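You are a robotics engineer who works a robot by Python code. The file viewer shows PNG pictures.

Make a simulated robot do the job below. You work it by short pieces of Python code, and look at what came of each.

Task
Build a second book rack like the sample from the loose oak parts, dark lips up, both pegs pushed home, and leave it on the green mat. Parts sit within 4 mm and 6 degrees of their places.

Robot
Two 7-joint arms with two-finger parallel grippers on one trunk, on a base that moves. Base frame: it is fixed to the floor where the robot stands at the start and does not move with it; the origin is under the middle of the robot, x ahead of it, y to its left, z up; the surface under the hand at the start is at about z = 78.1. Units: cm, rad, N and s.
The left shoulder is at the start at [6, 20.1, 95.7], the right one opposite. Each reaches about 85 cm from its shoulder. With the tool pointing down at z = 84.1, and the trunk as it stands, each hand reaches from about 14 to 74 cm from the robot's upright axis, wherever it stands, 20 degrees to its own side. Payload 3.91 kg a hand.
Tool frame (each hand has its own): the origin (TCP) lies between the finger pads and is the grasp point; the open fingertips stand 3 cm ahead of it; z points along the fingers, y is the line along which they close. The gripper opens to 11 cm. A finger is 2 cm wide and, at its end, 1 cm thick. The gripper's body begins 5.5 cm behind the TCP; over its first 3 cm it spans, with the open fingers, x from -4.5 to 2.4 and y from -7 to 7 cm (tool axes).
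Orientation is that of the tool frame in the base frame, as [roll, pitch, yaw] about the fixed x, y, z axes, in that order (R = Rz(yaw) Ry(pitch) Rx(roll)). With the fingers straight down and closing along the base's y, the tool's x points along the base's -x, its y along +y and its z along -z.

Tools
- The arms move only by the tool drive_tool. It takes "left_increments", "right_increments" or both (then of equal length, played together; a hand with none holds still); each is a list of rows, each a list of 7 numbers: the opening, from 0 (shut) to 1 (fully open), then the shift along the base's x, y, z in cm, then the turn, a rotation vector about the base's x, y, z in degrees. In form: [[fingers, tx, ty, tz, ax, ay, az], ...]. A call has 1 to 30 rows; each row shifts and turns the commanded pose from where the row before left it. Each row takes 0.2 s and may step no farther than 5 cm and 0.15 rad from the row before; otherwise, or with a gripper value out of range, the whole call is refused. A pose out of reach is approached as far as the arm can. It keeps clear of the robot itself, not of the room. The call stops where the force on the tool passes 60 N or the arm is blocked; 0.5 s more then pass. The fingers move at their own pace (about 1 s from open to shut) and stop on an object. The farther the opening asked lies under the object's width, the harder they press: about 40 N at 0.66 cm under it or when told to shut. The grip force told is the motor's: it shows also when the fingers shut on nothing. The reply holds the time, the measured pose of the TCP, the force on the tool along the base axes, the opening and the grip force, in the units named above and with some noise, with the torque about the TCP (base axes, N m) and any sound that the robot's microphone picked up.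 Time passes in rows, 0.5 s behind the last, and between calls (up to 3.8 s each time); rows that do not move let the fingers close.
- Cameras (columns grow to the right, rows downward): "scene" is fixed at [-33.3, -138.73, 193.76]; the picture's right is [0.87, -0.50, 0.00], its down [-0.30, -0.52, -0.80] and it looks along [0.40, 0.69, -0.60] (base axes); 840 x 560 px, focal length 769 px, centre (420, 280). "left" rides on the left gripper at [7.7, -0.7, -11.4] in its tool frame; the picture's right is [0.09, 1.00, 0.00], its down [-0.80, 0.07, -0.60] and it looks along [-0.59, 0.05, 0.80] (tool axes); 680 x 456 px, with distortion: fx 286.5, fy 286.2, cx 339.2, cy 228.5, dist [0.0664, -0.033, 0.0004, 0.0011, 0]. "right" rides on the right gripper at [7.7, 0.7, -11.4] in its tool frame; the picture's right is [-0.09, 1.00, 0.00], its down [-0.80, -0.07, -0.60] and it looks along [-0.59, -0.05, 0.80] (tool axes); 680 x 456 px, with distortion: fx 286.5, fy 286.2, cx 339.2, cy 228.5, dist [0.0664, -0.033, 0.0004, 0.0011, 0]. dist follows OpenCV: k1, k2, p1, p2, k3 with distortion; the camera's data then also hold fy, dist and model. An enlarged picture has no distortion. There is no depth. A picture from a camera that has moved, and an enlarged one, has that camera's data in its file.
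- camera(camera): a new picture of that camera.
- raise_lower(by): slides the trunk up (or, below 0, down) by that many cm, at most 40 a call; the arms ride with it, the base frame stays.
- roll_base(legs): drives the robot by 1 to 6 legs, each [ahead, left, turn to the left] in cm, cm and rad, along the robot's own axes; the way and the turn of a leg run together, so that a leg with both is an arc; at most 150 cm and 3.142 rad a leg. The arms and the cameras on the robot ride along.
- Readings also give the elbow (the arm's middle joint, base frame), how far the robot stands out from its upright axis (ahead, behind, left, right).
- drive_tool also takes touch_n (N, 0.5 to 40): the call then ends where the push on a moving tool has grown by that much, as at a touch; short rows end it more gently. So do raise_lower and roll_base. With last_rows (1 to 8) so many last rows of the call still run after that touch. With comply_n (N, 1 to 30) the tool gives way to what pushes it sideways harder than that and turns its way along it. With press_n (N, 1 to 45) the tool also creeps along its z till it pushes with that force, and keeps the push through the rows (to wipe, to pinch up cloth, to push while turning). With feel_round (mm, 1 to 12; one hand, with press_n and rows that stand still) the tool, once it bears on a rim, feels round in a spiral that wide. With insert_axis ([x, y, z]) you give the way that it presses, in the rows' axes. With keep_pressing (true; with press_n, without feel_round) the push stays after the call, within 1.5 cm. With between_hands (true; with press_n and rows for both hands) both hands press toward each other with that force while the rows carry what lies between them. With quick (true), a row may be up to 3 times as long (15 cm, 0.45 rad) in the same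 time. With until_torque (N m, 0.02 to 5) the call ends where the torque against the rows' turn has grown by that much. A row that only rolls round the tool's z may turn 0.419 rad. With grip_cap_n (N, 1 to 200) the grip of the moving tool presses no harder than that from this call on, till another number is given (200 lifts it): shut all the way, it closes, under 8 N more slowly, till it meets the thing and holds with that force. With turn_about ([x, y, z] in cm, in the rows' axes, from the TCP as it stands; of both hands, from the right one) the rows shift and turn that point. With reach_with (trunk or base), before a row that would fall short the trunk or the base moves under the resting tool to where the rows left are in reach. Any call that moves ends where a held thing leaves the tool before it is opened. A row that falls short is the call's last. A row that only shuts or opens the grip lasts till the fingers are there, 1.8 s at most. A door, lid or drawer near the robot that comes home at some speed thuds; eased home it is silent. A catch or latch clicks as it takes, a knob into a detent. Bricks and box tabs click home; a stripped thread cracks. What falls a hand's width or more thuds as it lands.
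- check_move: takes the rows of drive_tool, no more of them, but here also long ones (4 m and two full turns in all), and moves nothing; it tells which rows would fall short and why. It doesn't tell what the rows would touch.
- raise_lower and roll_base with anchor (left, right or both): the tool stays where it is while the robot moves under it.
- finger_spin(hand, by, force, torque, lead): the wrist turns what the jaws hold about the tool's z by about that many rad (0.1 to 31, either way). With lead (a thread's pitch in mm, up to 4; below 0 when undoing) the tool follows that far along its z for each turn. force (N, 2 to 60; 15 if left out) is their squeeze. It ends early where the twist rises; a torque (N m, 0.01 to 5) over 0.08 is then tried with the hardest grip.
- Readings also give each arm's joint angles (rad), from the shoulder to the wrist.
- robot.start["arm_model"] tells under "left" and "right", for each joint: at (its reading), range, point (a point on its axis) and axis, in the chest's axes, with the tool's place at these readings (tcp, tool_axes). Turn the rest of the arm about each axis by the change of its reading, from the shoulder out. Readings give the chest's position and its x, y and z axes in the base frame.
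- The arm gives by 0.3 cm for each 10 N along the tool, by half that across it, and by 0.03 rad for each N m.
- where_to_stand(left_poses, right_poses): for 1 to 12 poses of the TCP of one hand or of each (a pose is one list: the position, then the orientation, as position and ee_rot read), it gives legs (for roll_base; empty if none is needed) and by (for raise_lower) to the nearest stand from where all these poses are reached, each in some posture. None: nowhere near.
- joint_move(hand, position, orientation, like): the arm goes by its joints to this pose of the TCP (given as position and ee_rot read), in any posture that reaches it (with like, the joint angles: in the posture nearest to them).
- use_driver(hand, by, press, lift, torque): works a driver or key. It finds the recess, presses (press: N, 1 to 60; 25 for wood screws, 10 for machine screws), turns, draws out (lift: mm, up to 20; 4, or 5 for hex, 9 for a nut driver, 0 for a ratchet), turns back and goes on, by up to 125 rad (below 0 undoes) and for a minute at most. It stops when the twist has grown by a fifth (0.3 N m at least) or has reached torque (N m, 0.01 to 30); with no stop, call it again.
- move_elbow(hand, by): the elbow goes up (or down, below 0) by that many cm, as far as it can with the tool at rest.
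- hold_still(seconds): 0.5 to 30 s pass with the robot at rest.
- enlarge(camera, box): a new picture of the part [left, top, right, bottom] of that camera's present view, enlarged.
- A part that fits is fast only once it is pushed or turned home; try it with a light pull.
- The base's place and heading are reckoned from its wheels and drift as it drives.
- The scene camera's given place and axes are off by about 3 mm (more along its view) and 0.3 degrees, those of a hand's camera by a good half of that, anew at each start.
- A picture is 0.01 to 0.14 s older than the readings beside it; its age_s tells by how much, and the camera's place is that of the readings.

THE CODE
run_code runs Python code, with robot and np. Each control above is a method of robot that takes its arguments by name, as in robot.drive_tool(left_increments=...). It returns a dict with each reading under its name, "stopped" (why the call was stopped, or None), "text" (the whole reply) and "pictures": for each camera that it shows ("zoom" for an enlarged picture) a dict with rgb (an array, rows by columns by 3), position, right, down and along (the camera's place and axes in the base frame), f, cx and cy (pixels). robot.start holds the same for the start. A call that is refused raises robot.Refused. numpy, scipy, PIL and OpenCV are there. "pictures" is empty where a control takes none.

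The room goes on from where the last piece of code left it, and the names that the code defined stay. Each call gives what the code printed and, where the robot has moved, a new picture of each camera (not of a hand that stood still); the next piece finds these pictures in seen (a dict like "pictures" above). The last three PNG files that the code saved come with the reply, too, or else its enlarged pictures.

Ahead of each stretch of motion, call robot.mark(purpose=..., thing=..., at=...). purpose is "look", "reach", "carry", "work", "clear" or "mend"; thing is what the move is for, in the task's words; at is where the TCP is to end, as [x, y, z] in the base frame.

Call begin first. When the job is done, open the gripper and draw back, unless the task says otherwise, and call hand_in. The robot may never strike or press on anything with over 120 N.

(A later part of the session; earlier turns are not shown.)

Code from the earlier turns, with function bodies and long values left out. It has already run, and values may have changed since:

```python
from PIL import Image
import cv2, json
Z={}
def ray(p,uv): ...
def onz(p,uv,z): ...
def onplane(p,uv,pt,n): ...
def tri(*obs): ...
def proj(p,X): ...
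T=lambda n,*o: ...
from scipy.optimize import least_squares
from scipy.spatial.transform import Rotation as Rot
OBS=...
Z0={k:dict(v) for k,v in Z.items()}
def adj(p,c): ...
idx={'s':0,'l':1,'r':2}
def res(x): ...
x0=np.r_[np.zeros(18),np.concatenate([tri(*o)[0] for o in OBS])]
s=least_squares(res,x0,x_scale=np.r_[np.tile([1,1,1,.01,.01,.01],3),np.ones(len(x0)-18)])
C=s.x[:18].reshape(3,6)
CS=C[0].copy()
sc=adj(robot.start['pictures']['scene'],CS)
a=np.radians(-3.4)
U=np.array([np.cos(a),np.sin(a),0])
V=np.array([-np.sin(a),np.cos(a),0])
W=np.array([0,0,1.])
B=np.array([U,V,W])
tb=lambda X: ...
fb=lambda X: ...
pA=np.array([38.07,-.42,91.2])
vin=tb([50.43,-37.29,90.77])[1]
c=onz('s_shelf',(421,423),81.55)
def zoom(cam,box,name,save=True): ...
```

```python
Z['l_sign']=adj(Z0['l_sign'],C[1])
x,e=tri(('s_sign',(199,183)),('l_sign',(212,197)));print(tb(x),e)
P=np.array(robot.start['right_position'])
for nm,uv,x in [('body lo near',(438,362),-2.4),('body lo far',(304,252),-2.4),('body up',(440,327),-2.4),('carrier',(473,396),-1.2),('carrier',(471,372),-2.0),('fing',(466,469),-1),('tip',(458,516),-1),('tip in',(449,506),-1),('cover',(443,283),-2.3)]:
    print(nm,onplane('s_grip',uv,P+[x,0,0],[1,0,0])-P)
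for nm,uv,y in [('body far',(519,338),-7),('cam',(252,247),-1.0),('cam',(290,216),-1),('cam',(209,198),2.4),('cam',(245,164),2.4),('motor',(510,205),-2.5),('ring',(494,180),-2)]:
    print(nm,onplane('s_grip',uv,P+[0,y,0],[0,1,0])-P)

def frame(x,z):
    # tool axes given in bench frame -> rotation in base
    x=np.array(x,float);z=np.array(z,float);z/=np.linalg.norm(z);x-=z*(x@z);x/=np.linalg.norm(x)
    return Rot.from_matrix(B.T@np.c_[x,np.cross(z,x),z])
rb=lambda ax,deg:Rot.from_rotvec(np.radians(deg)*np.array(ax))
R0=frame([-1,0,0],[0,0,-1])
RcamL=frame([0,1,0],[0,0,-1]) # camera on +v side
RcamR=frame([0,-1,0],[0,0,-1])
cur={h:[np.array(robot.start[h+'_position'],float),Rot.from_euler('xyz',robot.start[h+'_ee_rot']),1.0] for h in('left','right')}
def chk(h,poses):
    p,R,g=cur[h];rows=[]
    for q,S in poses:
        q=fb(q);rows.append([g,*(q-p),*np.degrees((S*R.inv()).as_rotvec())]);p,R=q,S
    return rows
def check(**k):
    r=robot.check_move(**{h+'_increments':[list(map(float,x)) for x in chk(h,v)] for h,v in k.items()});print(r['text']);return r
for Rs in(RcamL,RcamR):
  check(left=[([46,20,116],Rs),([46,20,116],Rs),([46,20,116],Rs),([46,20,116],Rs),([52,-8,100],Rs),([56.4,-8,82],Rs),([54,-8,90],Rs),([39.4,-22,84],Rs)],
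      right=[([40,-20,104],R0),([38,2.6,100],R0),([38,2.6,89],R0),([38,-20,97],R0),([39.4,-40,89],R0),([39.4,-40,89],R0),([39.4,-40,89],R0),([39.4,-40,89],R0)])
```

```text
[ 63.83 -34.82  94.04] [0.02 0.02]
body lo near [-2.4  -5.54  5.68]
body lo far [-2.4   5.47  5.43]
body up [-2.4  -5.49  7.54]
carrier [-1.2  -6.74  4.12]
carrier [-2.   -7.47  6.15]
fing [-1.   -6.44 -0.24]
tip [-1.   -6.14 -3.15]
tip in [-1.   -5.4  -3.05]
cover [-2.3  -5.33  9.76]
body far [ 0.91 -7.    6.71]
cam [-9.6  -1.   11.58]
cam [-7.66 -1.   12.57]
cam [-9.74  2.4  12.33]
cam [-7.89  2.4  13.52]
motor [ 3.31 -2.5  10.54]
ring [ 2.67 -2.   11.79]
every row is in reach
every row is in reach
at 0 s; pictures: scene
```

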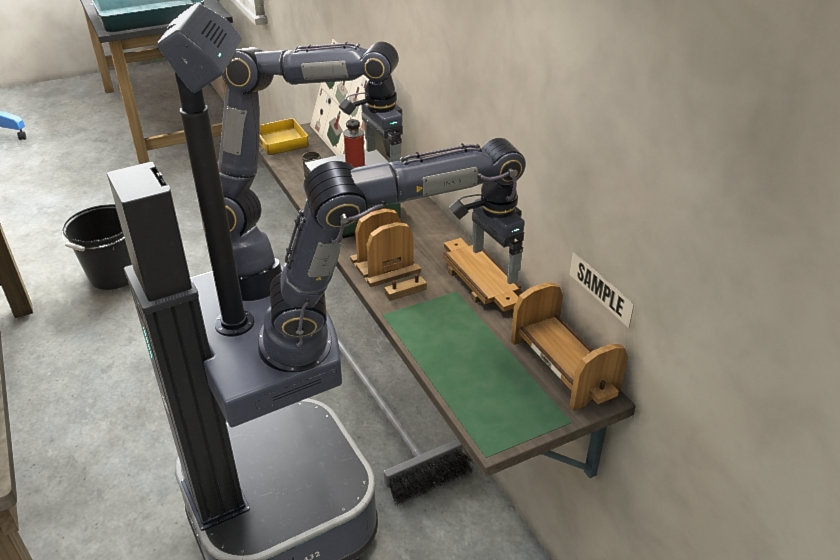

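```python
Z['l_box']=adj(Z['l_box'],C[1]);Z['s_left']=adj(Z['s_left'],CS)
x,e=tri(('s_left',(394,82)),('l_box',(651,411)));print('spindle',tb(x),e)
x,e=tri(('s_left',(478,183)),('l_box',(489,396)));print('sander corner',tb(x),e,tb(onz('l_box',(346,42),x[2])))
for i in range(3):
    r=robot.camera(camera='right');print(r.keys(),r['pictures']['right']['position'],r['pictures']['right']['along'])
print(r['text'])
from scipy.interpolate import PchipInterpolator
from scipy.spatial.transform import Slerp
def path(h,wps,g=None,step=3.5,n=None,grng=(0,1),astep=0.11):
    """wps: list of (bench pos, Rot or None). smooth path rows"""
    p,R,g0=cur[h]
    Ps=[p]+[fb(w[0]) for w in wps];Rs=[R]
    for w in wps: Rs.append(w[1] if w[1] is not None else Rs[-1])
    d=[max(np.linalg.norm(Ps[i+1]-Ps[i])/step,(Rs[i+1]*Rs[i].inv()).magnitude()/astep,1e-3) for i in range(len(wps))]
    t=np.r_[0,np.cumsum(d)]
    f=PchipInterpolator(t,tb(np.array(Ps)));sl=Slerp(t,Rot.concatenate(Rs))
    if n is None: n=max(3,int(np.ceil(t[-1]))+3)
    k=np.arange(n);v=np.minimum(1,np.minimum((k+1)/3.,(n-k)/4.));s_=np.r_[0,np.cumsum(v)]/v.sum()*t[-1];s_=np.clip(s_,0,t[-1])
    Q=fb(f(s_));S=sl(s_);rows=[]
    for i in range(n):
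        gi=g0 if g is None else g0+(g-g0)*np.clip(((i+1)/n-grng[0])/(grng[1]-grng[0]),0,1)
        rows.append([float(x) for x in[gi,*(Q[i+1]-Q[i]),*np.degrees((S[i+1]*S[i].inv()).as_rotvec())]])
    return rows
def still(h,n,g=None): return [[float(cur[h][2] if g is None else g),0,0,0,0,0,0] for _ in range(n)]
meas={}
def report(r,hs=('left','right')):
    for h in('left','right'):
        meas[h]=(np.array(r[h+'_position'],float),Rot.from_euler('xyz',r[h+'_ee_rot']))
    for h in hs:
        print(h,'pos',tb(meas[h][0]),'cmd',tb(cur[h][0]),'rot err',tb(np.degrees((meas[h][1]*cur[h][1].inv()).as_rotvec())),'F',tb(r[h+'_wrist_force']),'T',tb(r[h+'_ft_torque']),'w',r[h+'_grip_width'],'gf',r[h+'_grasp_force'])
    print('t',r['t'],'stopped:',r['stopped'],{k:v for k,v in r.items() if k not in robot.start})
def go(left=None,right=None,**kw):
    global last
    rows={h:v for h,v in(('left',left),('right',right)) if v}
    n=max(len(v) for v in rows.values())
    for h in rows: rows[h]=rows[h]+[[rows[h][-1][0],0,0,0,0,0,0]]*(n-len(rows[h]))
    assert n<=30,n
    r=robot.drive_tool(**{h+'_increments':v for h,v in rows.items()},**kw);last=r
    for h,v in rows.items():
        for w in v:
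            cur[h][0]=cur[h][0]+np.array(w[1:4]);cur[h][1]=Rot.from_rotvec(np.radians(w[4:]))*cur[h][1];cur[h][2]=w[0]
        if r['stopped'] or any(k in kw for k in('press_n','comply_n')):
            cur[h][0]=np.array(r[h+'_position'],float)
            if any(np.abs(w[4:]).max()>0.05 for w in v) or 'comply_n' in kw: cur[h][1]=Rot.from_euler('xyz',r[h+'_ee_rot'])
    report(r);return r
RS=rb(U,-20)*RcamL
print(tb(RS.as_matrix().T))
Lr=path('left',[([54,13,112],RS)])
Rr=path('right',[([40,-14,103],R0),([38.0,2.58,97.5],R0)],g=0.42,n=len(Lr)+3)
print(len(Lr),len(Rr))
print(robot.check_move(left_increments=Lr+still('left',3),right_increments=Rr)['text'])
```

```text
spindle [ 41.94  33.17 105.78] [0. 0.]
sander corner [53.46 46.27 89.21] [0.02 0.02] [31.2  21.72 89.21]
dict_keys(['stopped', 'text', 'taken', 'pictures']) [ 33.7  -37.89 118.07] [ 0.59 -0.05 -0.8 ]
dict_keys(['stopped', 'text', 'taken', 'pictures']) [ 33.7  -37.89 118.07] [ 0.59 -0.05 -0.8 ]
dict_keys(['stopped', 'text', 'taken', 'pictures']) [ 33.7  -37.89 118.07] [ 0.59 -0.05 -0.8 ]
taken
[[-0.    0.94 -0.34]
 [ 1.    0.   -0.  ]
 [-0.   -0.34 -0.94]]
19 22
every row is in reach
at 0 s; pictures: scene
```

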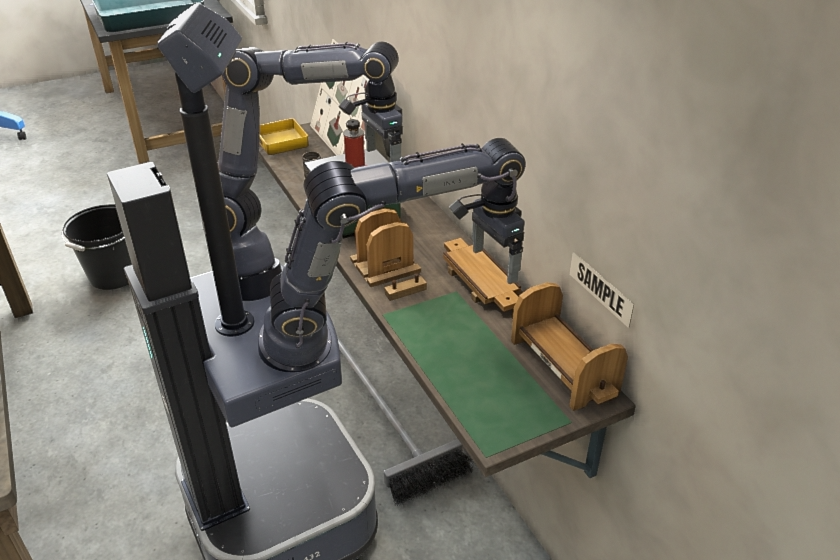

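```python
def mark(p,t,at): robot.mark(purpose=p,thing=t,at=[round(float(x),2) for x in fb(at)])
mark('reach','first oak end panel',[38,2.58,88.6])
r=go(Lr,Rr);print(r['text'])
zoom('right',[230,0,450,260],'r1');
```

```text
left pos [ 53.87  13.16 112.14] cmd [ 54.  13. 112.] rot err [0.23 0.03 0.19] F [ 0.23 -0.49  0.2 ] T [ 0.01  0.02 -0.01] w 10.98 gf 0.1
right pos [37.72  2.57 97.65] cmd [38.    2.58 97.5 ] rot err [ 0.21 -0.   -0.19] F [0.4  0.02 0.4 ] T [-0.01 -0.03 -0.03] w 4.59 gf 0.0
t 6.0 stopped: None {"left joints allow a turn about the tool's z of": [1.92, -4.538], "right joints allow a turn about the tool's z of": [2.094, -4.538]}
t: 6.0
left_position: [54.56, 9.94, 112.14]
left_ee_rot: [-3.141, 0.345, 1.515]
left_wrist_force: [0.2, -0.5, 0.2]
left_ft_torque: [0.01, 0.02, -0.01]
left_grip_width: 10.98
left_grasp_force: 0.1
left_joint angles: [-0.173, 0.661, 0.33, 0.744, -0.201, 1.777, -1.225]
left_elbow: [26.66, 25.86, 121.92]
right_position: [37.81, 0.33, 97.65]
right_ee_rot: [3.138, 0.0, 3.079]
right_wrist_force: [0.4, 0.0, 0.4]
right_ft_torque: [-0.01, -0.03, -0.03]
right_grip_width: 4.59
right_grasp_force: 0.0
right_joint angles: [-0.332, 0.503, 0.51, 1.663, -0.489, 1.333, 1.072]
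right_elbow: [21.58, -25.27, 125.23]
left joints allow a turn about the tool's z of: [1.92, -4.538]
right joints allow a turn about the tool's z of: [2.094, -4.538]
trunk travel left (down, up): [-40.1, 18.9]
robot x, y, heading: [0.28, 0.44, -0.004]
stands out: [61.8, 28.7, 33.6, 32.2]
chest position: [0.23, -0.02, 95.78]
chest axes: [[1.0, 0.0, -0.002], [0.0, 1.0, -0.0003], [0.002, 0.0003, 1.0]]
at 6 s; pictures: scene, right, left, r1.png
```

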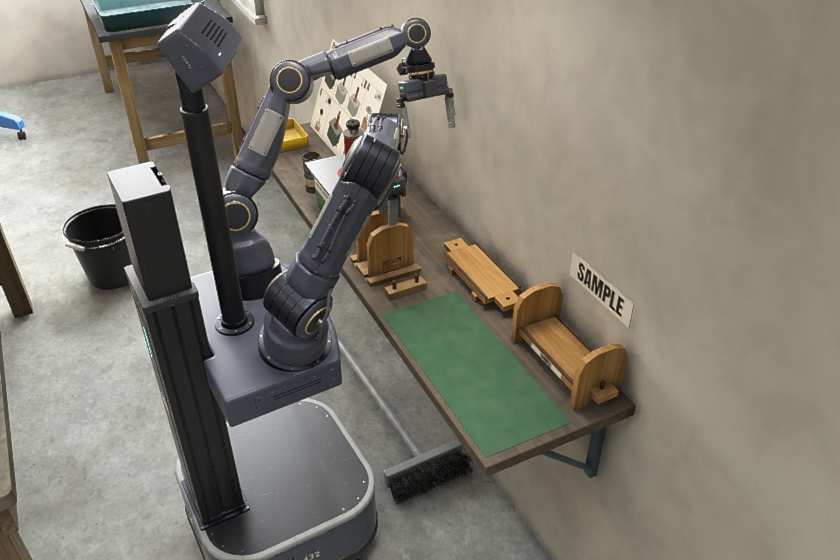

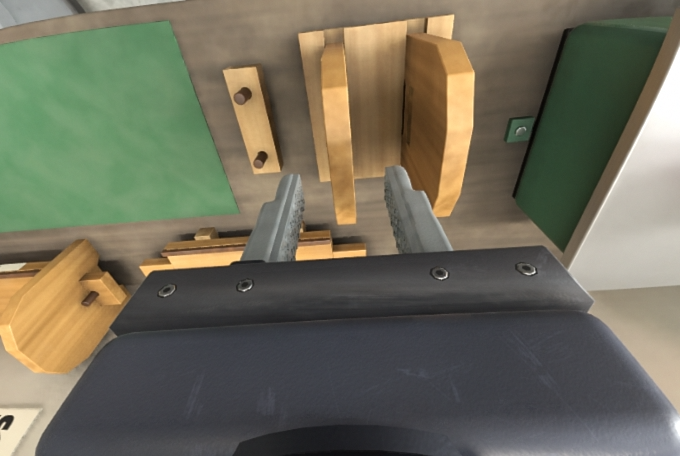

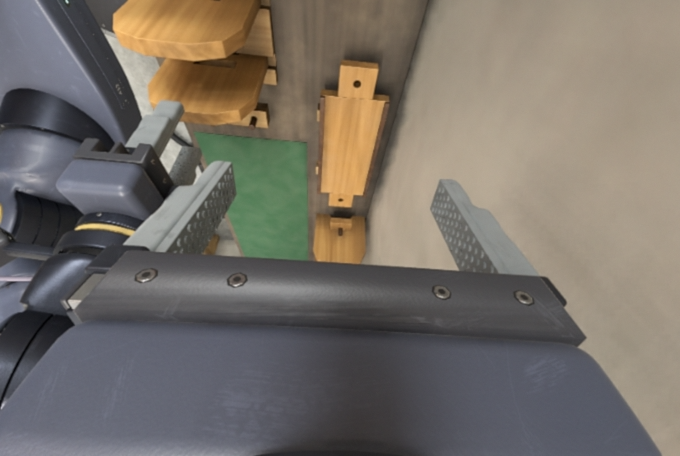

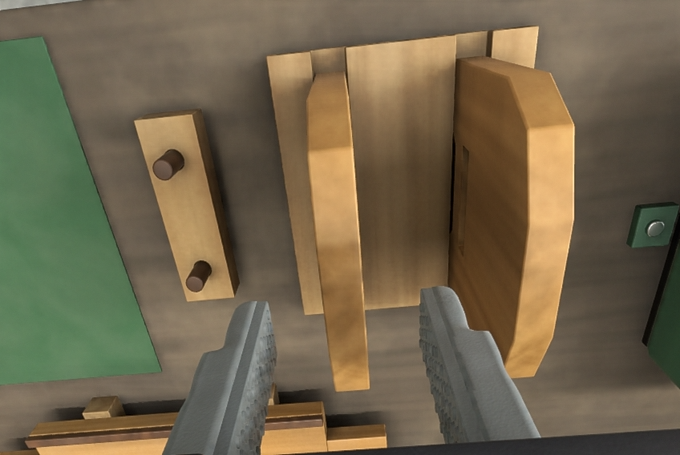

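```python
np.set_printoptions(precision=3)
for h in('left','right'):
    for rr,pic in((robot.start,robot.start['pictures'][h]),(r,r['pictures'].get(h)),(r,seen[h])):
        if pic is None: continue
        R=Rot.from_euler('xyz',rr[h+'_ee_rot']).as_matrix()
        print(h,pic['position'],R.T@(pic['position']-rr[h+'_position']),R.T@pic['right'],R.T@pic['along'])
zoom('left',[300,50,410,150],'l1_shelf')
zoom('right',[300,10,490,135],'r1_a')
zoom('right',[310,120,480,235],'r1_b');
```

```text
left [ 30.     1.06 123.85] [  7.691  -0.621 -11.492] [ 0.089  0.996 -0.003] [-0.592  0.055  0.804]
left [ 54.51  21.04 120.36] [  7.647  -0.676 -11.482] [0.089 0.996 0.   ] [-0.594  0.053  0.803]
right [ 33.7  -37.89 118.07] [  7.872   0.721 -11.473] [-0.089  0.996 -0.001] [-0.594 -0.053  0.803]
right [ 30.2    1.6  109.03] [  7.675   0.832 -11.377] [-0.089  0.996 -0.001] [-0.593 -0.052  0.804]
at 6 s; pictures: l1_shelf.png, r1_a.png, r1_b.png
```

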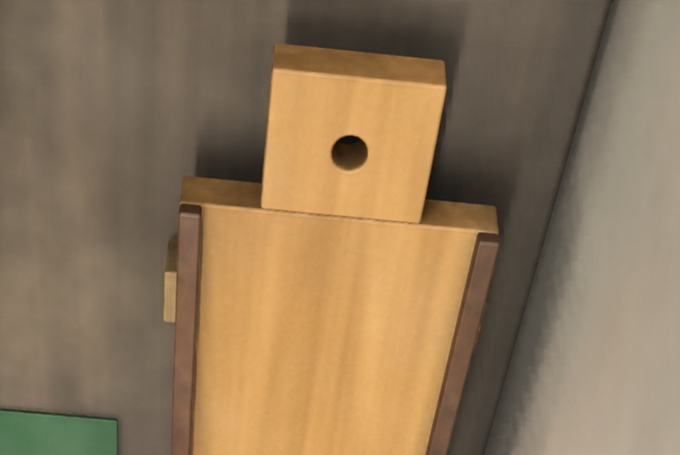

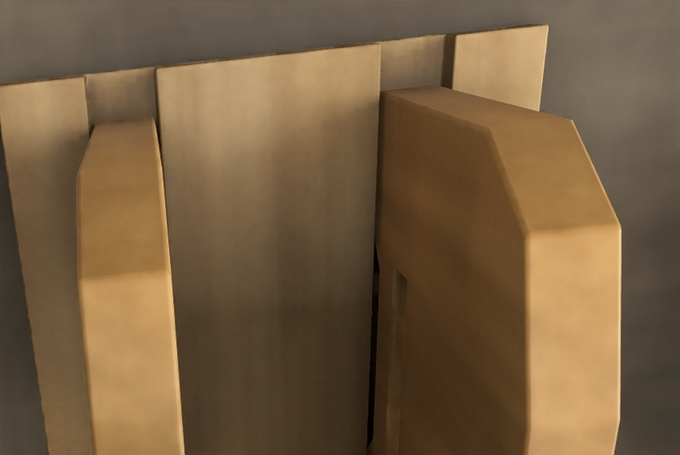

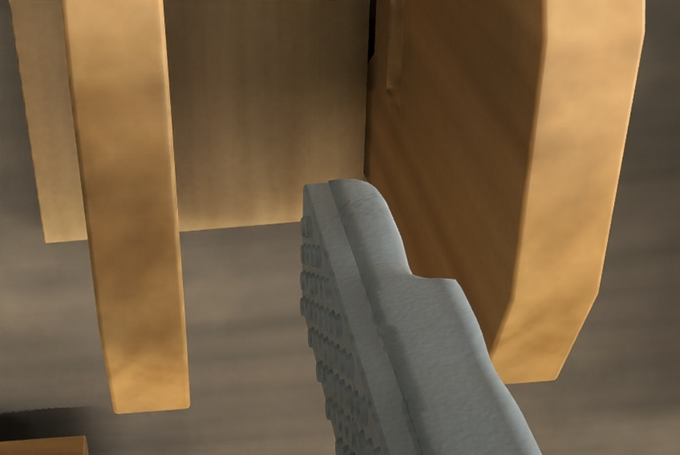

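```python
def camR(p): return np.c_[p['right'],p['down'],p['along']]
def mkRc(s):
    r_=np.array([0.0888*s,0.996,-0.001]);a_=np.array([-0.5933,0.0533*s,0.8034]);a_/=np.linalg.norm(a_);r_-=a_*(r_@a_);r_/=np.linalg.norm(r_)
    return np.c_[r_,np.cross(a_,r_),a_]
RC={'left':mkRc(1),'right':mkRc(-1)};PC={'left':np.array([7.7,-.69,-11.43]),'right':np.array([7.7,.72,-11.42])}
def toolpose(h,p=None):
    if p is None: p=robot.camera(camera=h)['pictures'][h]
    R=Rot.from_matrix(camR(p)@RC[h].T);return p['position']-R.apply(PC[h]),R
for h in('left','right'):
    p,R=toolpose(h);print(h,tb(p),tb(np.degrees((R*cur[h][1].inv()).as_rotvec())))
    p,R=toolpose(h,robot.start['pictures'][h]);print(' start',tb(p-robot.start[h+'_position']))
def adjc(p,c):
    M=camR(p);return adj(p,np.r_[M@c[:3],M@c[3:]])
OBS[0].append(('l1_shelf',(349.5,152.5)))
OBS[2].append(('l1_shelf',(272,68)))
OBS[3].append(('l1_shelf',(447,85)))
OBS[5].append(('l1_shelf',(179,212)))
OBS[6]+=[('l1_shelf',(118,420)),('r1',(161,371))]
OBS[7].append(('r1',(195,283)));OBS[8].append(('r1',(163,170)))
OBS[9].append(('r1',(186,301)));OBS[10].append(('r1',(234,297)));OBS[11].append(('r1',(134,121)))
OBS[12]+=[('r1',(305,315)),('r1_b',(45,243))];OBS[13].append(('r1',(266,56)));OBS[14]+=[('r1',(538,27)),('r1_a',(548,25))]
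OBS+=[
[('s_ends2',(530,93)),('l_ends2',(212,409))],
[('s_ends2',(243,173)),('l_ends2',(237,117)),('r1_a',(79,279))],
[('s_ends2',(224,149)),('l_ends2',(284,122)),('r1_a',(171,270))],
[('s_ends2',(150,57)),('l_ends2',(456,152)),('r1_a',(527,233))],
[('s_ends2',(133,36)),('l_ends2',(500,159)),('r1_a',(621,225))],
[('s_ends2',(510,70)),('l_ends2',(251,413)),('r1_b',(190,407))],
[('s_ends',(418,94)),('l_ends2',(432,438)),('r1_b',(557,379))],
]
def res(x):
    C=x[:18].reshape(3,6);P=x[18:].reshape(-1,3);r=[];A={}
    for i,ob in enumerate(OBS):
        for n,uv in ob:
            if n not in A: A[n]=adjc(Z0[n],C[idx[n[0]]])
            r+=list((proj(A[n],P[i])[0]-uv)/1.0)
    r+=list(C[0,:3]/0.3)+list(C[0,3:]/0.004)
    for j in(1,2): r+=list(C[j,:3]/0.12)+list(C[j,3:]/0.0025)
    return np.array(r)
def ba():
    global C,PTS
    x0=np.r_[np.zeros(18),np.concatenate([tri(*o)[0] for o in OBS])]
    s=least_squares(res,x0,loss='soft_l1',f_scale=1.5,x_scale=np.r_[np.tile([1,1,1,.01,.01,.01],3),np.ones(len(x0)-18)])
    C=s.x[:18].reshape(3,6);PTS=tb(s.x[18:].reshape(-1,3));print(C[:,:3],np.degrees(C[:,3:]));print(np.c_[np.arange(len(PTS)),PTS]);print(np.std(s.fun))
    for k in Z0: Z[k]=adjc(Z0[k],C[idx[k[0]]])
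ba()
def zoom(cam,box,name,save=True):
    r=robot.enlarge(camera=cam,box=[float(b) for b in box])
    p=r['pictures']['zoom']; Z0[name]=dict(p)
    p=adjc(p,C[idx[cam[0]]]);Z[name]=p
    if save: Image.fromarray(p['rgb']).save(name+'.png')
    return p
for uv in[(179,212),(499,241),(261,208),(421,222),(332,151),(368,154),(171,454),(446,454)]: print(uv,tb(onz('l1_shelf',uv,PTS[0,2])),tb(onz('l1_shelf',uv,PTS[5,2])))
print(tb(onz('l1_shelf',(610,5),78.1)),tb(onz('l1_shelf',(485,450),78.1)))
```

```text
left [ 53.878  13.117 112.219] [0.166 0.085 0.177]
 start [-0.019  0.091  0.048]
right [37.74   2.701 97.6  ] [ 0.257  0.054 -0.135]
 start [-0.164  0.001  0.058]
[[ 0.152  0.145 -0.207]
 [ 0.21  -0.056  0.011]
 [-0.256 -0.058 -0.246]] [[-0.085 -0.12   0.148]
 [-0.016 -0.188  0.102]
 [-0.034 -0.028 -0.037]]
[[  0.     56.46    2.164  81.415]
 [  1.     56.438 -22.979  81.483]
 [  2.     53.955   4.375  81.366]
 [  3.     58.935   4.429  81.412]
 [  4.     53.972 -25.201  81.443]
 [  5.     51.502   0.091  81.986]
 [  6.     49.128 -11.427  78.112]
 [  7.     40.939  -5.854  82.264]
 [  8.     34.938  -5.833  82.323]
 [  9.     42.934  -7.393  80.182]
 [ 10.     42.931  -4.415  80.149]
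 [ 11.     33.029  -7.398  80.106]
 [ 12.     44.944  -0.355  79.327]
 [ 13.     30.978  -0.354  79.379]
 [ 14.     30.989  12.614  79.316]
 [ 15.     49.168 -59.463  78.137]
 [ 16.     42.765   1.94   91.096]
 [ 17.     33.176   1.896  91.068]
 [ 18.     33.17    3.36   91.067]
 [ 19.     33.139   8.884  91.199]
 [ 20.     33.168  10.34   91.128]
 [ 21.     42.756   3.373  91.101]
 [ 22.     42.782  10.395  91.079]]
0.6777824940656566
(179, 212) [51.436 -0.275 81.415] [51.465  0.085 81.986]
(499, 241) [61.543 -0.223 81.415] [61.423  0.137 81.986]
(261, 208) [53.974  0.12  81.415] [53.965  0.475 81.986]
(421, 222) [58.986  0.165 81.415] [58.904  0.519 81.986]
(332, 151) [55.942  2.154 81.415] [55.904  2.479 81.986]
(368, 154) [57.024  2.171 81.415] [56.97   2.496 81.986]
(171, 454) [51.414 -9.998 81.415] [51.443 -9.494 81.986]
(446, 454) [61.547 -8.876 81.415] [61.427 -8.389 81.986]
[63.761  5.499 78.1  ] [ 63.745 -11.331  78.1  ]
at 6 s; pictures: none, as the robot has not moved
```

```python
np.set_printoptions(precision=2)
def sync(*hs):
    for h in hs or('left','right'):
        p,R=toolpose(h);cur[h][0]=p;cur[h][1]=R
def show(*hs):
    for h in hs or('left','right'):
        p,R=toolpose(h);print(h,'true',tb(p),'rot vs cmd',tb(np.degrees((R*cur[h][1].inv()).as_rotvec())))
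sync()
rows=path('right',[([37.97,2.64,88.5],R0)],g=0.26,step=2.2,grng=(0.3,1))+still('right',1,0.0)
go(right=rows);show()
zoom('scene',[345,215,445,285],'s2_A')
zoom('right',[250,0,430,120],'r2_A');
```

```text
left pos [ 53.89  13.15 112.12] cmd [ 53.88  13.12 112.22] rot err [ 0.07 -0.05  0.01] F [ 0.19  0.21 -0.2 ] T [ 0.01  0.03 -0.01] w 10.98 gf 0.0
right pos [38.02  2.61 88.51] cmd [37.97  2.64 88.5 ] rot err [-0.26  0.11 -0.07] F [ 0.31 -0.18 -0.6 ] T [0.01 0.   0.01] w 1.45 gf 40.2
t 8.6 stopped: None {"right joints allow a turn about the tool's z of": [3.142, -4.538]}
left true [ 53.89  13.11 112.21] rot vs cmd [ 0.01  0.02 -0.01]
right true [37.92  2.6  88.49] rot vs cmd [-0.2   0.15 -0.1 ]
at 9 s; pictures: scene, right, s2_A.png, r2_A.png
```

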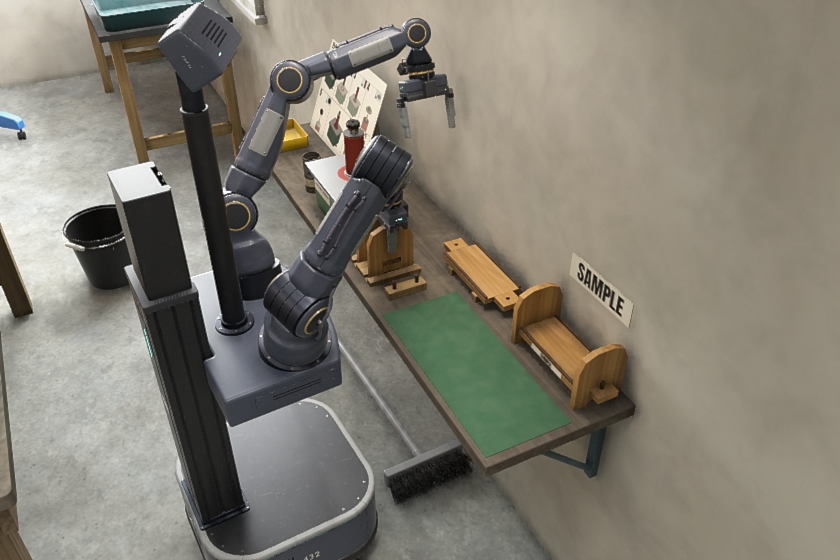

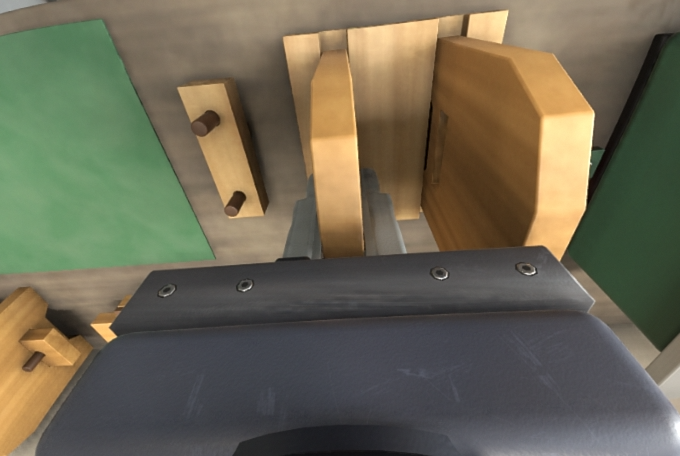

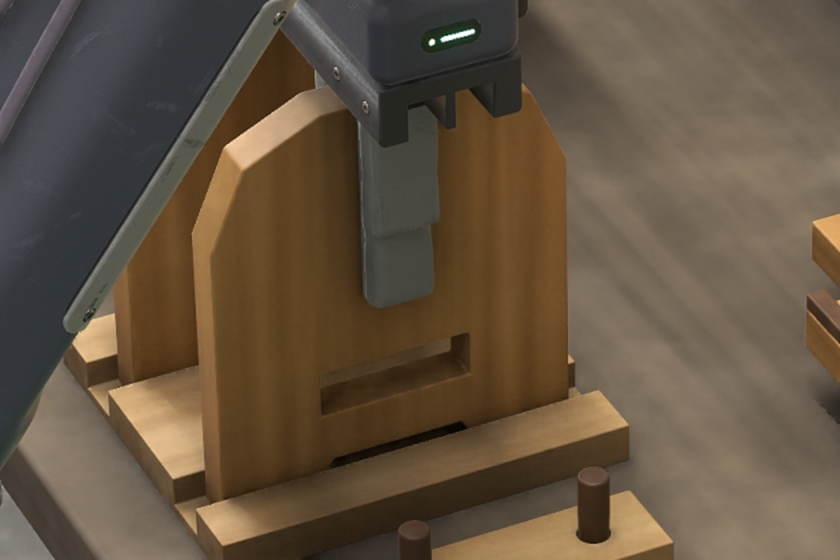

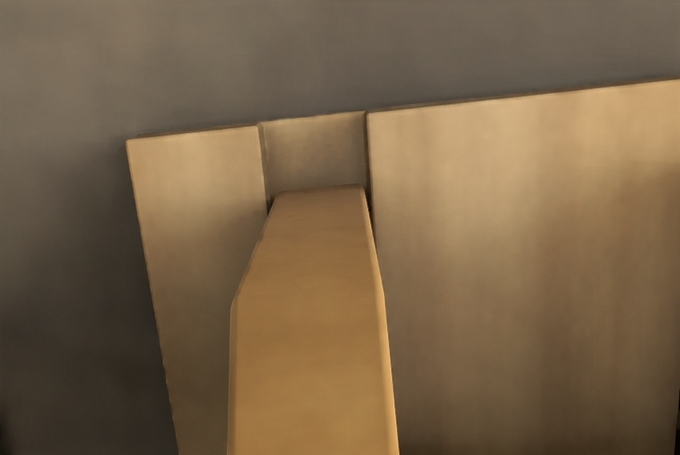

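```python
gA=toolpose('right')
for uv in [(321,374),(470,332),(470,372),(322,416)]: print(tb(onplane('s2_A',uv,fb([0,1.86,0]),V)))
mark('carry','first oak end panel',[39.2,-40.5,88.3])
Rr=path('right',[([37.97,2.64,91.5],R0),([38.1,0,95],R0),([38.6,-14,95.5],R0),([39.2,-36,92],R0),([39.2,-40.5,89.0],R0)])
Lr=still('left',7)+path('left',[([55.3,-3,94],RS),([56.3,-5.9,87.4],RS)],g=0.985,step=3.0)
print(len(Rr),len(Lr))
go(Lr,Rr);show()
zoom('left',[190,0,490,260],'l3');
```

```text
[35.42  1.86 82.94]
[40.52  1.86 82.91]
[40.49  1.86 81.38]
[35.4   1.86 81.34]
18 21
left pos [56.16 -5.97 87.26] cmd [56.3 -5.9 87.4] rot err [-0.05 -0.03 -0.01] F [-0.68 -0.34 -0.3 ] T [0.01 0.04 0.  ] w 10.98 gf 0.1
right pos [ 39.12 -40.76  90.26] cmd [ 39.2 -40.5  89. ] rot err [ 1.81 -0.57  0.05] F [-4.55 -5.98 32.9 ] T [1.46 0.15 0.08] w 3.2 gf 39.7
t 13.9 stopped: None {"left joints allow a turn about the tool's z of": [2.269, -4.538], "right joints allow a turn about the tool's z of": [3.316, -2.793]}
left true [56.16 -5.95 87.33] rot vs cmd [ 0.    0.04 -0.09]
right true [ 39.12 -40.81  90.3 ] rot vs cmd [ 1.85 -0.49  0.11]
at 14 s; pictures: scene, right, left, l3.png
```

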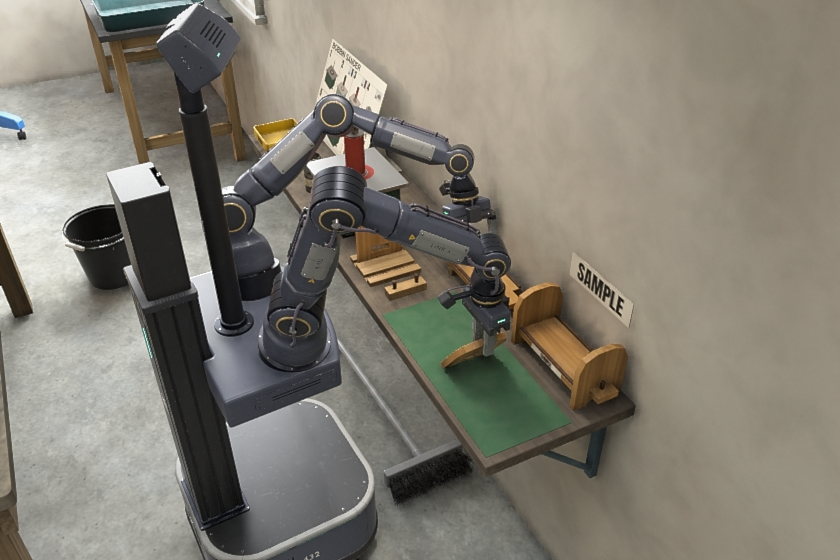

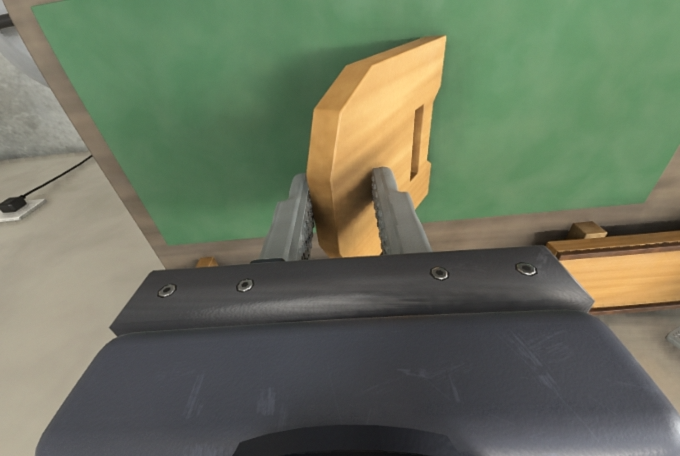

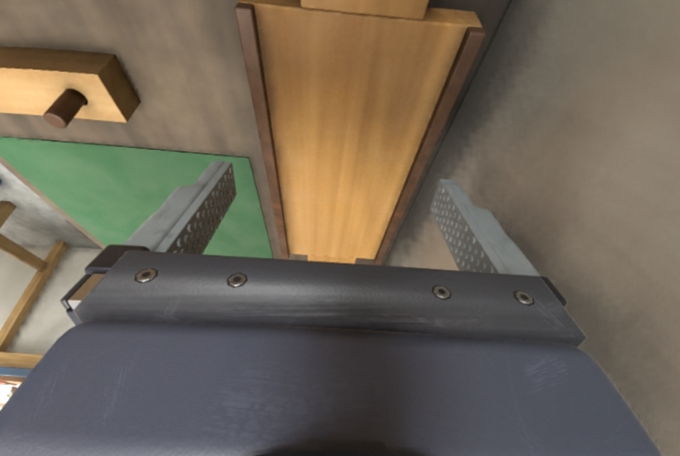

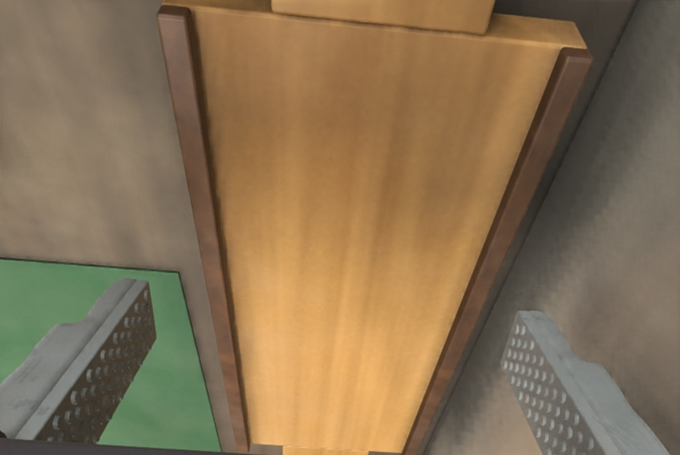

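```python
print(last['text'])
print(np.c_[np.array(Rr)[:,0],tb(np.cumsum(np.array(Rr)[:,1:4],0)),np.array(Rr)[:,4:]])
zoom('scene',[420,290,540,390],'s3_A')
zoom('scene',[345,215,445,305],'s3_st')
zoom('right',[260,20,480,270],'r3_A');
```

```text
t: 13.9
left_position: [55.71, -9.29, 87.26]
left_ee_rot: [3.141, 0.35, 1.511]
left_wrist_force: [-0.7, -0.3, -0.3]
left_ft_torque: [0.01, 0.04, 0.0]
left_grip_width: 10.98
left_grasp_force: 0.1
left_joint angles: [-0.318, 1.031, 0.288, 1.072, -0.267, 1.091, -1.028]
left_elbow: [33.42, 17.38, 115.08]
right_position: [36.63, -43.01, 90.26]
right_ee_rot: [3.11, 0.01, 3.083]
right_wrist_force: [-4.9, -5.7, 32.9]
right_ft_torque: [1.47, 0.06, 0.08]
right_grip_width: 3.2
right_grasp_force: 39.7
right_joint angles: [0.546, 0.166, 0.047, 1.768, -0.321, 1.063, -0.309]
right_elbow: [10.74, -34.39, 125.86]
left joints allow a turn about the tool's z of: [2.269, -4.538]
right joints allow a turn about the tool's z of: [3.316, -2.793]
trunk travel left (down, up): [-40.1, 18.9]
robot x, y, heading: [0.28, 0.44, -0.004]
stands out: [62.9, 28.7, 29.0, 49.0]
chest position: [-0.02, -0.12, 95.69]
chest axes: [[1.0, 0.0, -0.0002], [0.0, 1.0, 0.0002], [0.0002, -0.0002, 1.0]]
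[[  0.     0.     0.     1.12  -0.    -0.    -0.  ]
 [  0.     0.    -0.01   3.15  -0.    -0.    -0.  ]
 [  0.     0.09  -1.82   6.12   0.     0.     0.  ]
 [  0.     0.2   -4.33   6.65   0.     0.     0.  ]
 [  0.     0.32  -7.35   6.83   0.     0.     0.  ]
 [  0.     0.44 -10.72   6.93   0.     0.     0.  ]
 [  0.     0.55 -14.16   6.99   0.     0.     0.  ]
 [  0.     0.65 -17.41   6.99   0.     0.     0.  ]
 [  0.     0.76 -20.6    6.87   0.     0.     0.  ]
 [  0.     0.88 -23.83   6.59   0.     0.     0.  ]
 [  0.     0.99 -27.05   6.16   0.     0.     0.  ]
 [  0.     1.09 -30.24   5.6    0.     0.     0.  ]
 [  0.     1.17 -33.36   4.94   0.     0.     0.  ]
 [  0.     1.22 -36.36   4.17   0.     0.     0.  ]
 [  0.     1.23 -39.22   3.28   0.     0.     0.  ]
 [  0.     1.23 -41.22   2.04   0.     0.     0.  ]
 [  0.     1.23 -42.5    1.01   0.     0.     0.  ]
 [  0.     1.23 -43.14   0.5    0.     0.     0.  ]]
at 14 s; pictures: s3_A.png, s3_st.png, r3_A.png
```

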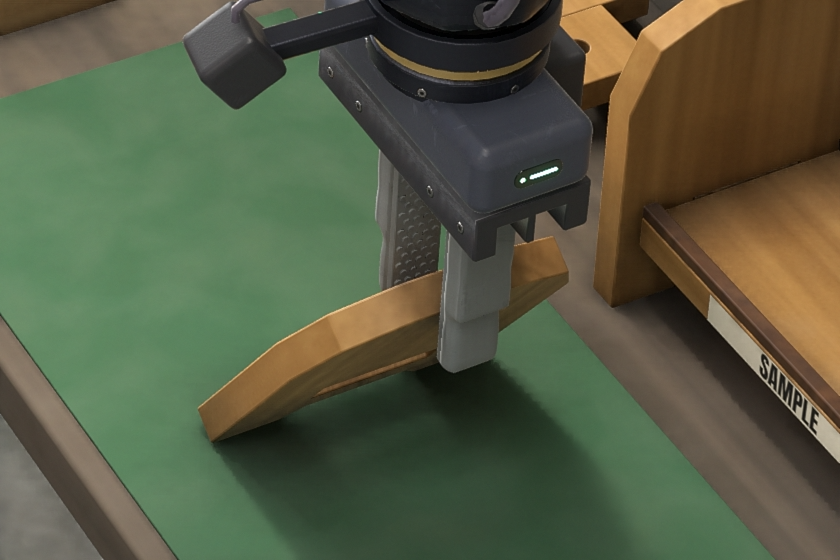

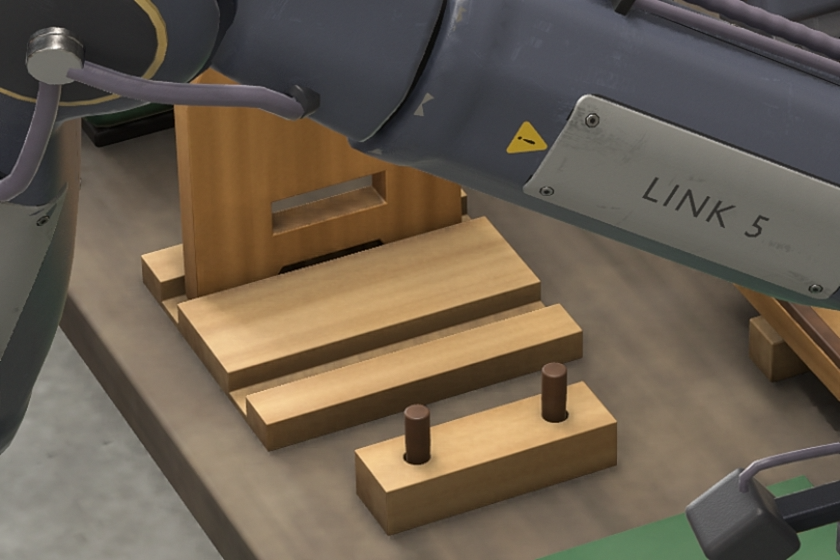

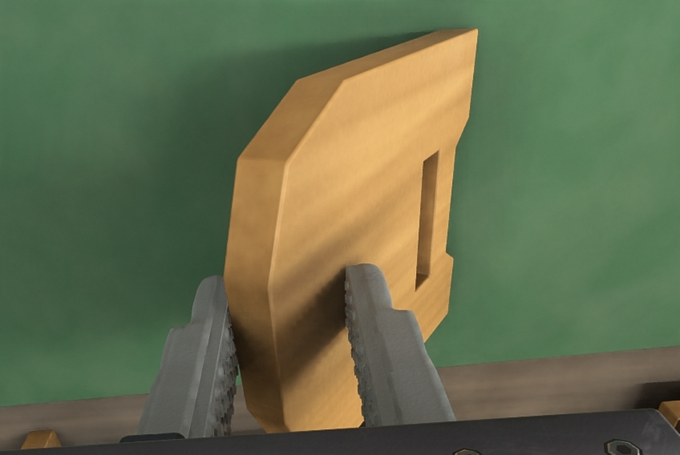

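```python
# panel model: origin bottom centre, axes u,v,z
PO=np.array([[-6,0],[-3,0],[-2.2,1.2],[2.2,1.2],[3,0],[6,0],[6,10],[4.8,12.8],[2.2,14],[-2.2,14],[-4.8,12.8],[-6,10]])
SL=np.array([[-2.56,3.0],[2.56,3.0],[2.56,4.6],[-2.56,4.6]])
def prism(poly,v0,v1):
    E=[]
    for i in range(len(poly)):
        a_,b_=poly[i],poly[(i+1)%len(poly)]
        for v in(v0,v1): E.append([[a_[0],v,a_[1]],[b_[0],v,b_[1]]])
        E.append([[a_[0],v0,a_[1]],[a_[0],v1,a_[1]]])
    return E
PANEL=np.array(prism(PO,-.75,.75)+prism(SL,-.75,.75))
def tf(x,P): return fb(Rot.from_rotvec(x[3:]).apply(np.array(P,float).reshape(-1,3))+x[:3])
def fit(obs,x0,prior=None):
    def f(x):
        r=np.concatenate([proj(n,tf(x,P))[0]-uv for n,P,uv in obs])
        return r if prior is None else np.r_[r,(x-np.array(x0))/np.array(prior)]
    s=least_squares(f,x0);print('pose',s.x[:3],np.degrees(s.x[3:]),'rms',np.sqrt(np.mean(s.fun**2)));return s.x
def overlay(n,items,out=None):
    im=np.ascontiguousarray(Z[n]['rgb'].copy())
    for x,E,col in items:
        q=proj(n,tf(x,E)).reshape(-1,2,2)
        for a_,b_ in q: cv2.line(im,tuple(int(round(t*16)) for t in a_),tuple(int(round(t*16)) for t in b_),col,1,cv2.LINE_AA,4)
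    Image.fromarray(im).save((out or n+'_o')+'.png')
obs=[('r3_A',[-6,.75,0],(478,28)),('r3_A',[-6,-.75,0],(437,30)),('r3_A',[-6,.75,10],(346,80)),('r3_A',[-6,-.75,10],(296,79)),('r3_A',[-4.8,.75,12.8],(286,162)),('r3_A',[-4.8,-.75,12.8],(237,159)),('r3_A',[-3,.75,0],(469,118)),('r3_A',[3,.75,0],(453,257)),('r3_A',[6,.75,0],(448,312)),('r3_A',[-2.56,.75,3],(439,150)),('r3_A',[2.56,.75,4.6],(414,292))]
xA=fit(obs,[38,-35,78,0.5,0,0])
print(tb(tf(xA,[[-6,.75,0],[-6,-.75,0],[6,.75,0],[6,-.75,0],[0,0,14],[0,0,7]])))
overlay('s3_A',[(xA,PANEL,(255,0,0))]);overlay('r3_A',[(xA,PANEL,(255,0,0))])
p,R=toolpose('right')
for y in(-1.6,1.6):
  for z in(0,3):
    for x in(-1,1): print(x,y,z,Rot.from_rotvec(xA[3:]).inv().apply(tb(p+R.apply([x,y,z]))-xA[:3]))
print(proj('s3_st',fb(PTS[7:15])))
```

```text
pose [ 39.25 -33.63  78.33] [35.83  0.18  0.23] rms 0.684893824242768
[[ 33.25 -33.05  78.78]
 [ 33.25 -34.26  77.9 ]
 [ 45.25 -32.99  78.76]
 [ 45.25 -34.21  77.88]
 [ 39.31 -41.82  89.68]
 [ 39.28 -37.73  84.  ]]
-1 -1.6 0 [ 0.81 -0.14 14.82]
1 -1.6 0 [-1.19 -0.15 14.8 ]
-1 -1.6 3 [ 0.85 -1.82 12.33]
1 -1.6 3 [-1.15 -1.82 12.31]
-1 1.6 0 [ 0.82  2.51 13.03]
1 1.6 0 [-1.18  2.51 13.01]
-1 1.6 3 [ 0.85  0.84 10.54]
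1 1.6 3 [-1.15  0.83 10.52]
[[553.73 370.85]
 [414.17 411.06]
 [616.98 420.66]
 [582.95 380.86]
 [387.77 492.29]
 [582.6  330.3 ]
 [266.52 423.06]
 [141.65 255.28]]
at 14 s; pictures: s3_A_o.png, r3_A_o.png
```

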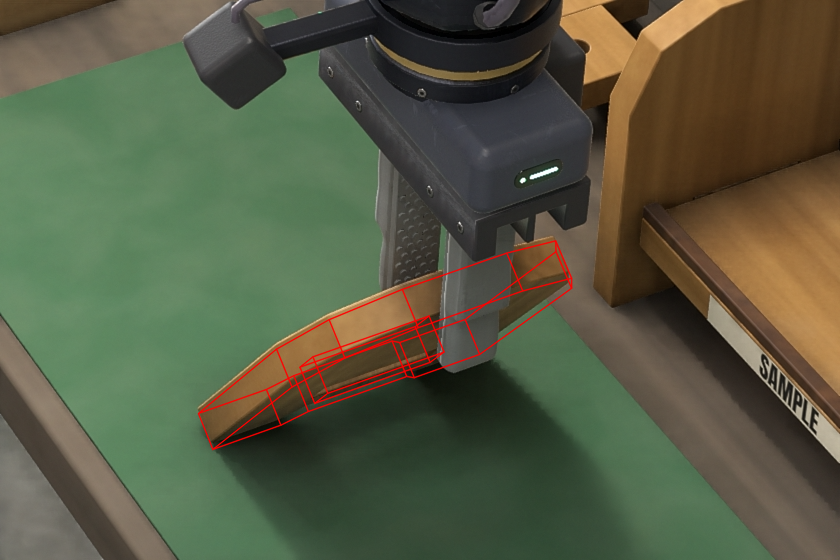

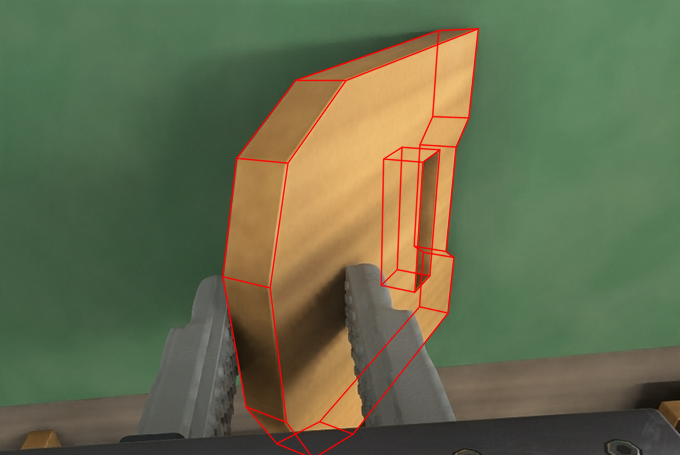

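```python
mark('mend','first oak end panel',[39.2,-33.5,91.4])
wps=[]
for th,dz in((35,-.45),(30,-.25),(24,-.15),(18,-.1),(12,-.1),(6,-.1),(0,-.1)):
    t=np.radians(th)
    v=-34.2+(1.5*np.cos(t)-10.35*np.sin(t)-14*np.sin(t))/2;z=78.1+1.5*np.sin(t)+10.35*np.cos(t)+3+dz
    wps.append(([39.2,v,z],R0))
print(np.array([w[0] for w in wps]))
go(right=path('right',wps,step=0.7)+still('right',3));show('right')
zoom('scene',[410,270,540,380],'s4_A')
zoom('right',[260,20,440,270],'r4_A');
```

```text
[[ 39.2  -40.57  89.99]
 [ 39.2  -39.64  90.56]
 [ 39.2  -38.47  91.02]
 [ 39.2  -37.25  91.31]
 [ 39.2  -36.    91.44]
 [ 39.2  -34.73  91.45]
 [ 39.2  -33.45  91.35]]
left pos [56.1  -5.9  87.43] cmd [56.3 -5.9 87.4] rot err [-0.05 -0.03 -0.01] F [-0.39 -0.22  0.4 ] T [0.01 0.01 0.  ] w 10.98 gf 0.0
right pos [ 39.24 -33.52  92.43] cmd [ 39.2  -33.45  91.35] rot err [-0.15 -0.29  0.27] F [-6.1   3.24 26.  ] T [0.19 0.14 0.15] w 1.47 gf 40.5
t 17.7 stopped: None {'left_mean force': [-0.15, 0.05, 0.23], 'right_mean force': [-5.68, 2.74, 25.91], "right joints allow a turn about the tool's z of": [2.967, -2.967]}
right true [ 39.12 -33.46  92.43] rot vs cmd [-0.02 -0.13  0.34]
at 18 s; pictures: scene, right, s4_A.png, r4_A.png
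```

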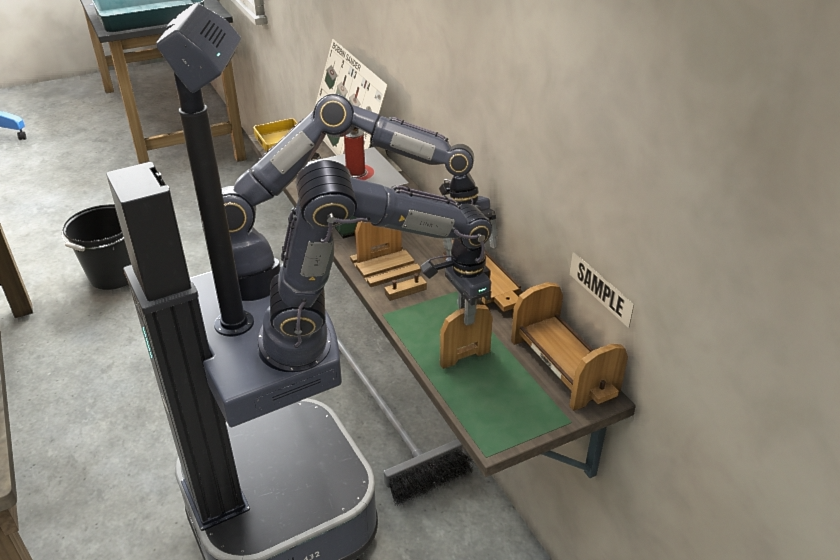

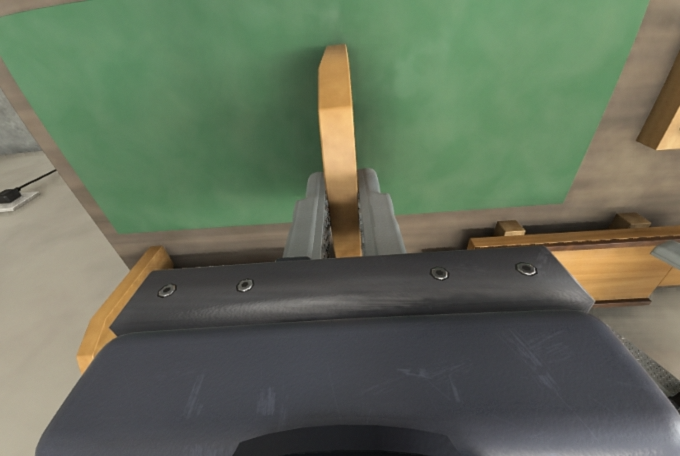

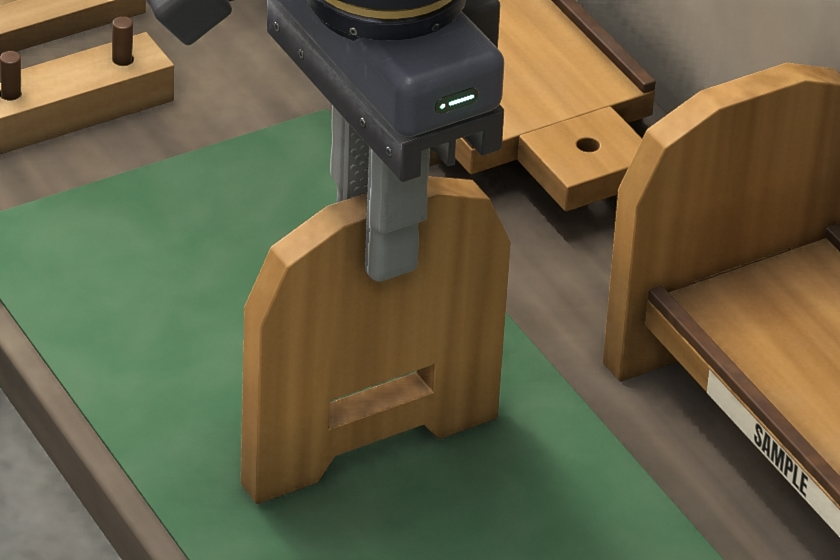

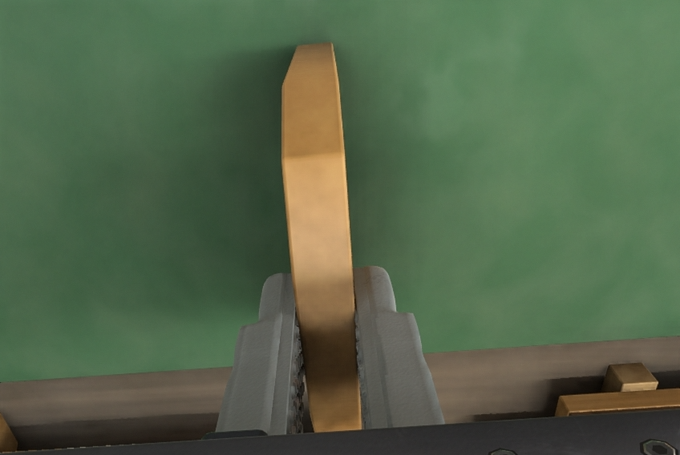

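```python
mark('mend','first oak end panel',[39.2,-33.45,89.0])
rows=[[0,*fb([-0.1,0.03,0.55]),0,0,0.15],[0,*fb([0,0,0.5]),0,0,0.15]]+still('right',1,0)+still('right',1,0.22)
rows+=[[0.22,*fb([0.03,0,-0.7]),0,0,0],[0.22,*fb([0.04,0,-1.2]),0,0,0],[0.22,*fb([0.03,0,-1.0]),0,0,0],[0.22,*fb([0,0,-0.5]),0,0,0]]+still('right',1,0.22)+still('right',1,0)+still('right',2,0)
go(right=[list(map(float,x)) for x in rows]);show('right')
zoom('scene',[425,290,515,375],'s5_A')
zoom('right',[270,30,410,150],'r5_A');
```

```text
left pos [56.31 -5.98 87.22] cmd [56.3 -5.9 87.4] rot err [ 0.12 -0.02  0.04] F [-0.55 -0.83  0.1 ] T [-0.02  0.02 -0.01] w 10.98 gf 0.1
right pos [ 39.19 -33.4   89.02] cmd [ 39.2  -33.42  89.  ] rot err [-0.32 -0.12  0.03] F [ 0.83 -0.45 -0.1 ] T [-0.08  0.02  0.02] w 1.48 gf 39.9
t 21.8 stopped: None {'left_mean force': [0.01, 0.24, -0.11], 'right_mean force': [-0.07, -0.21, -0.1], "right joints allow a turn about the tool's z of": [2.967, -2.967]}
right true [ 39.2  -33.41  88.97] rot vs cmd [-0.38  0.02  0.11]
at 22 s; pictures: scene, right, s5_A.png, r5_A.png
```

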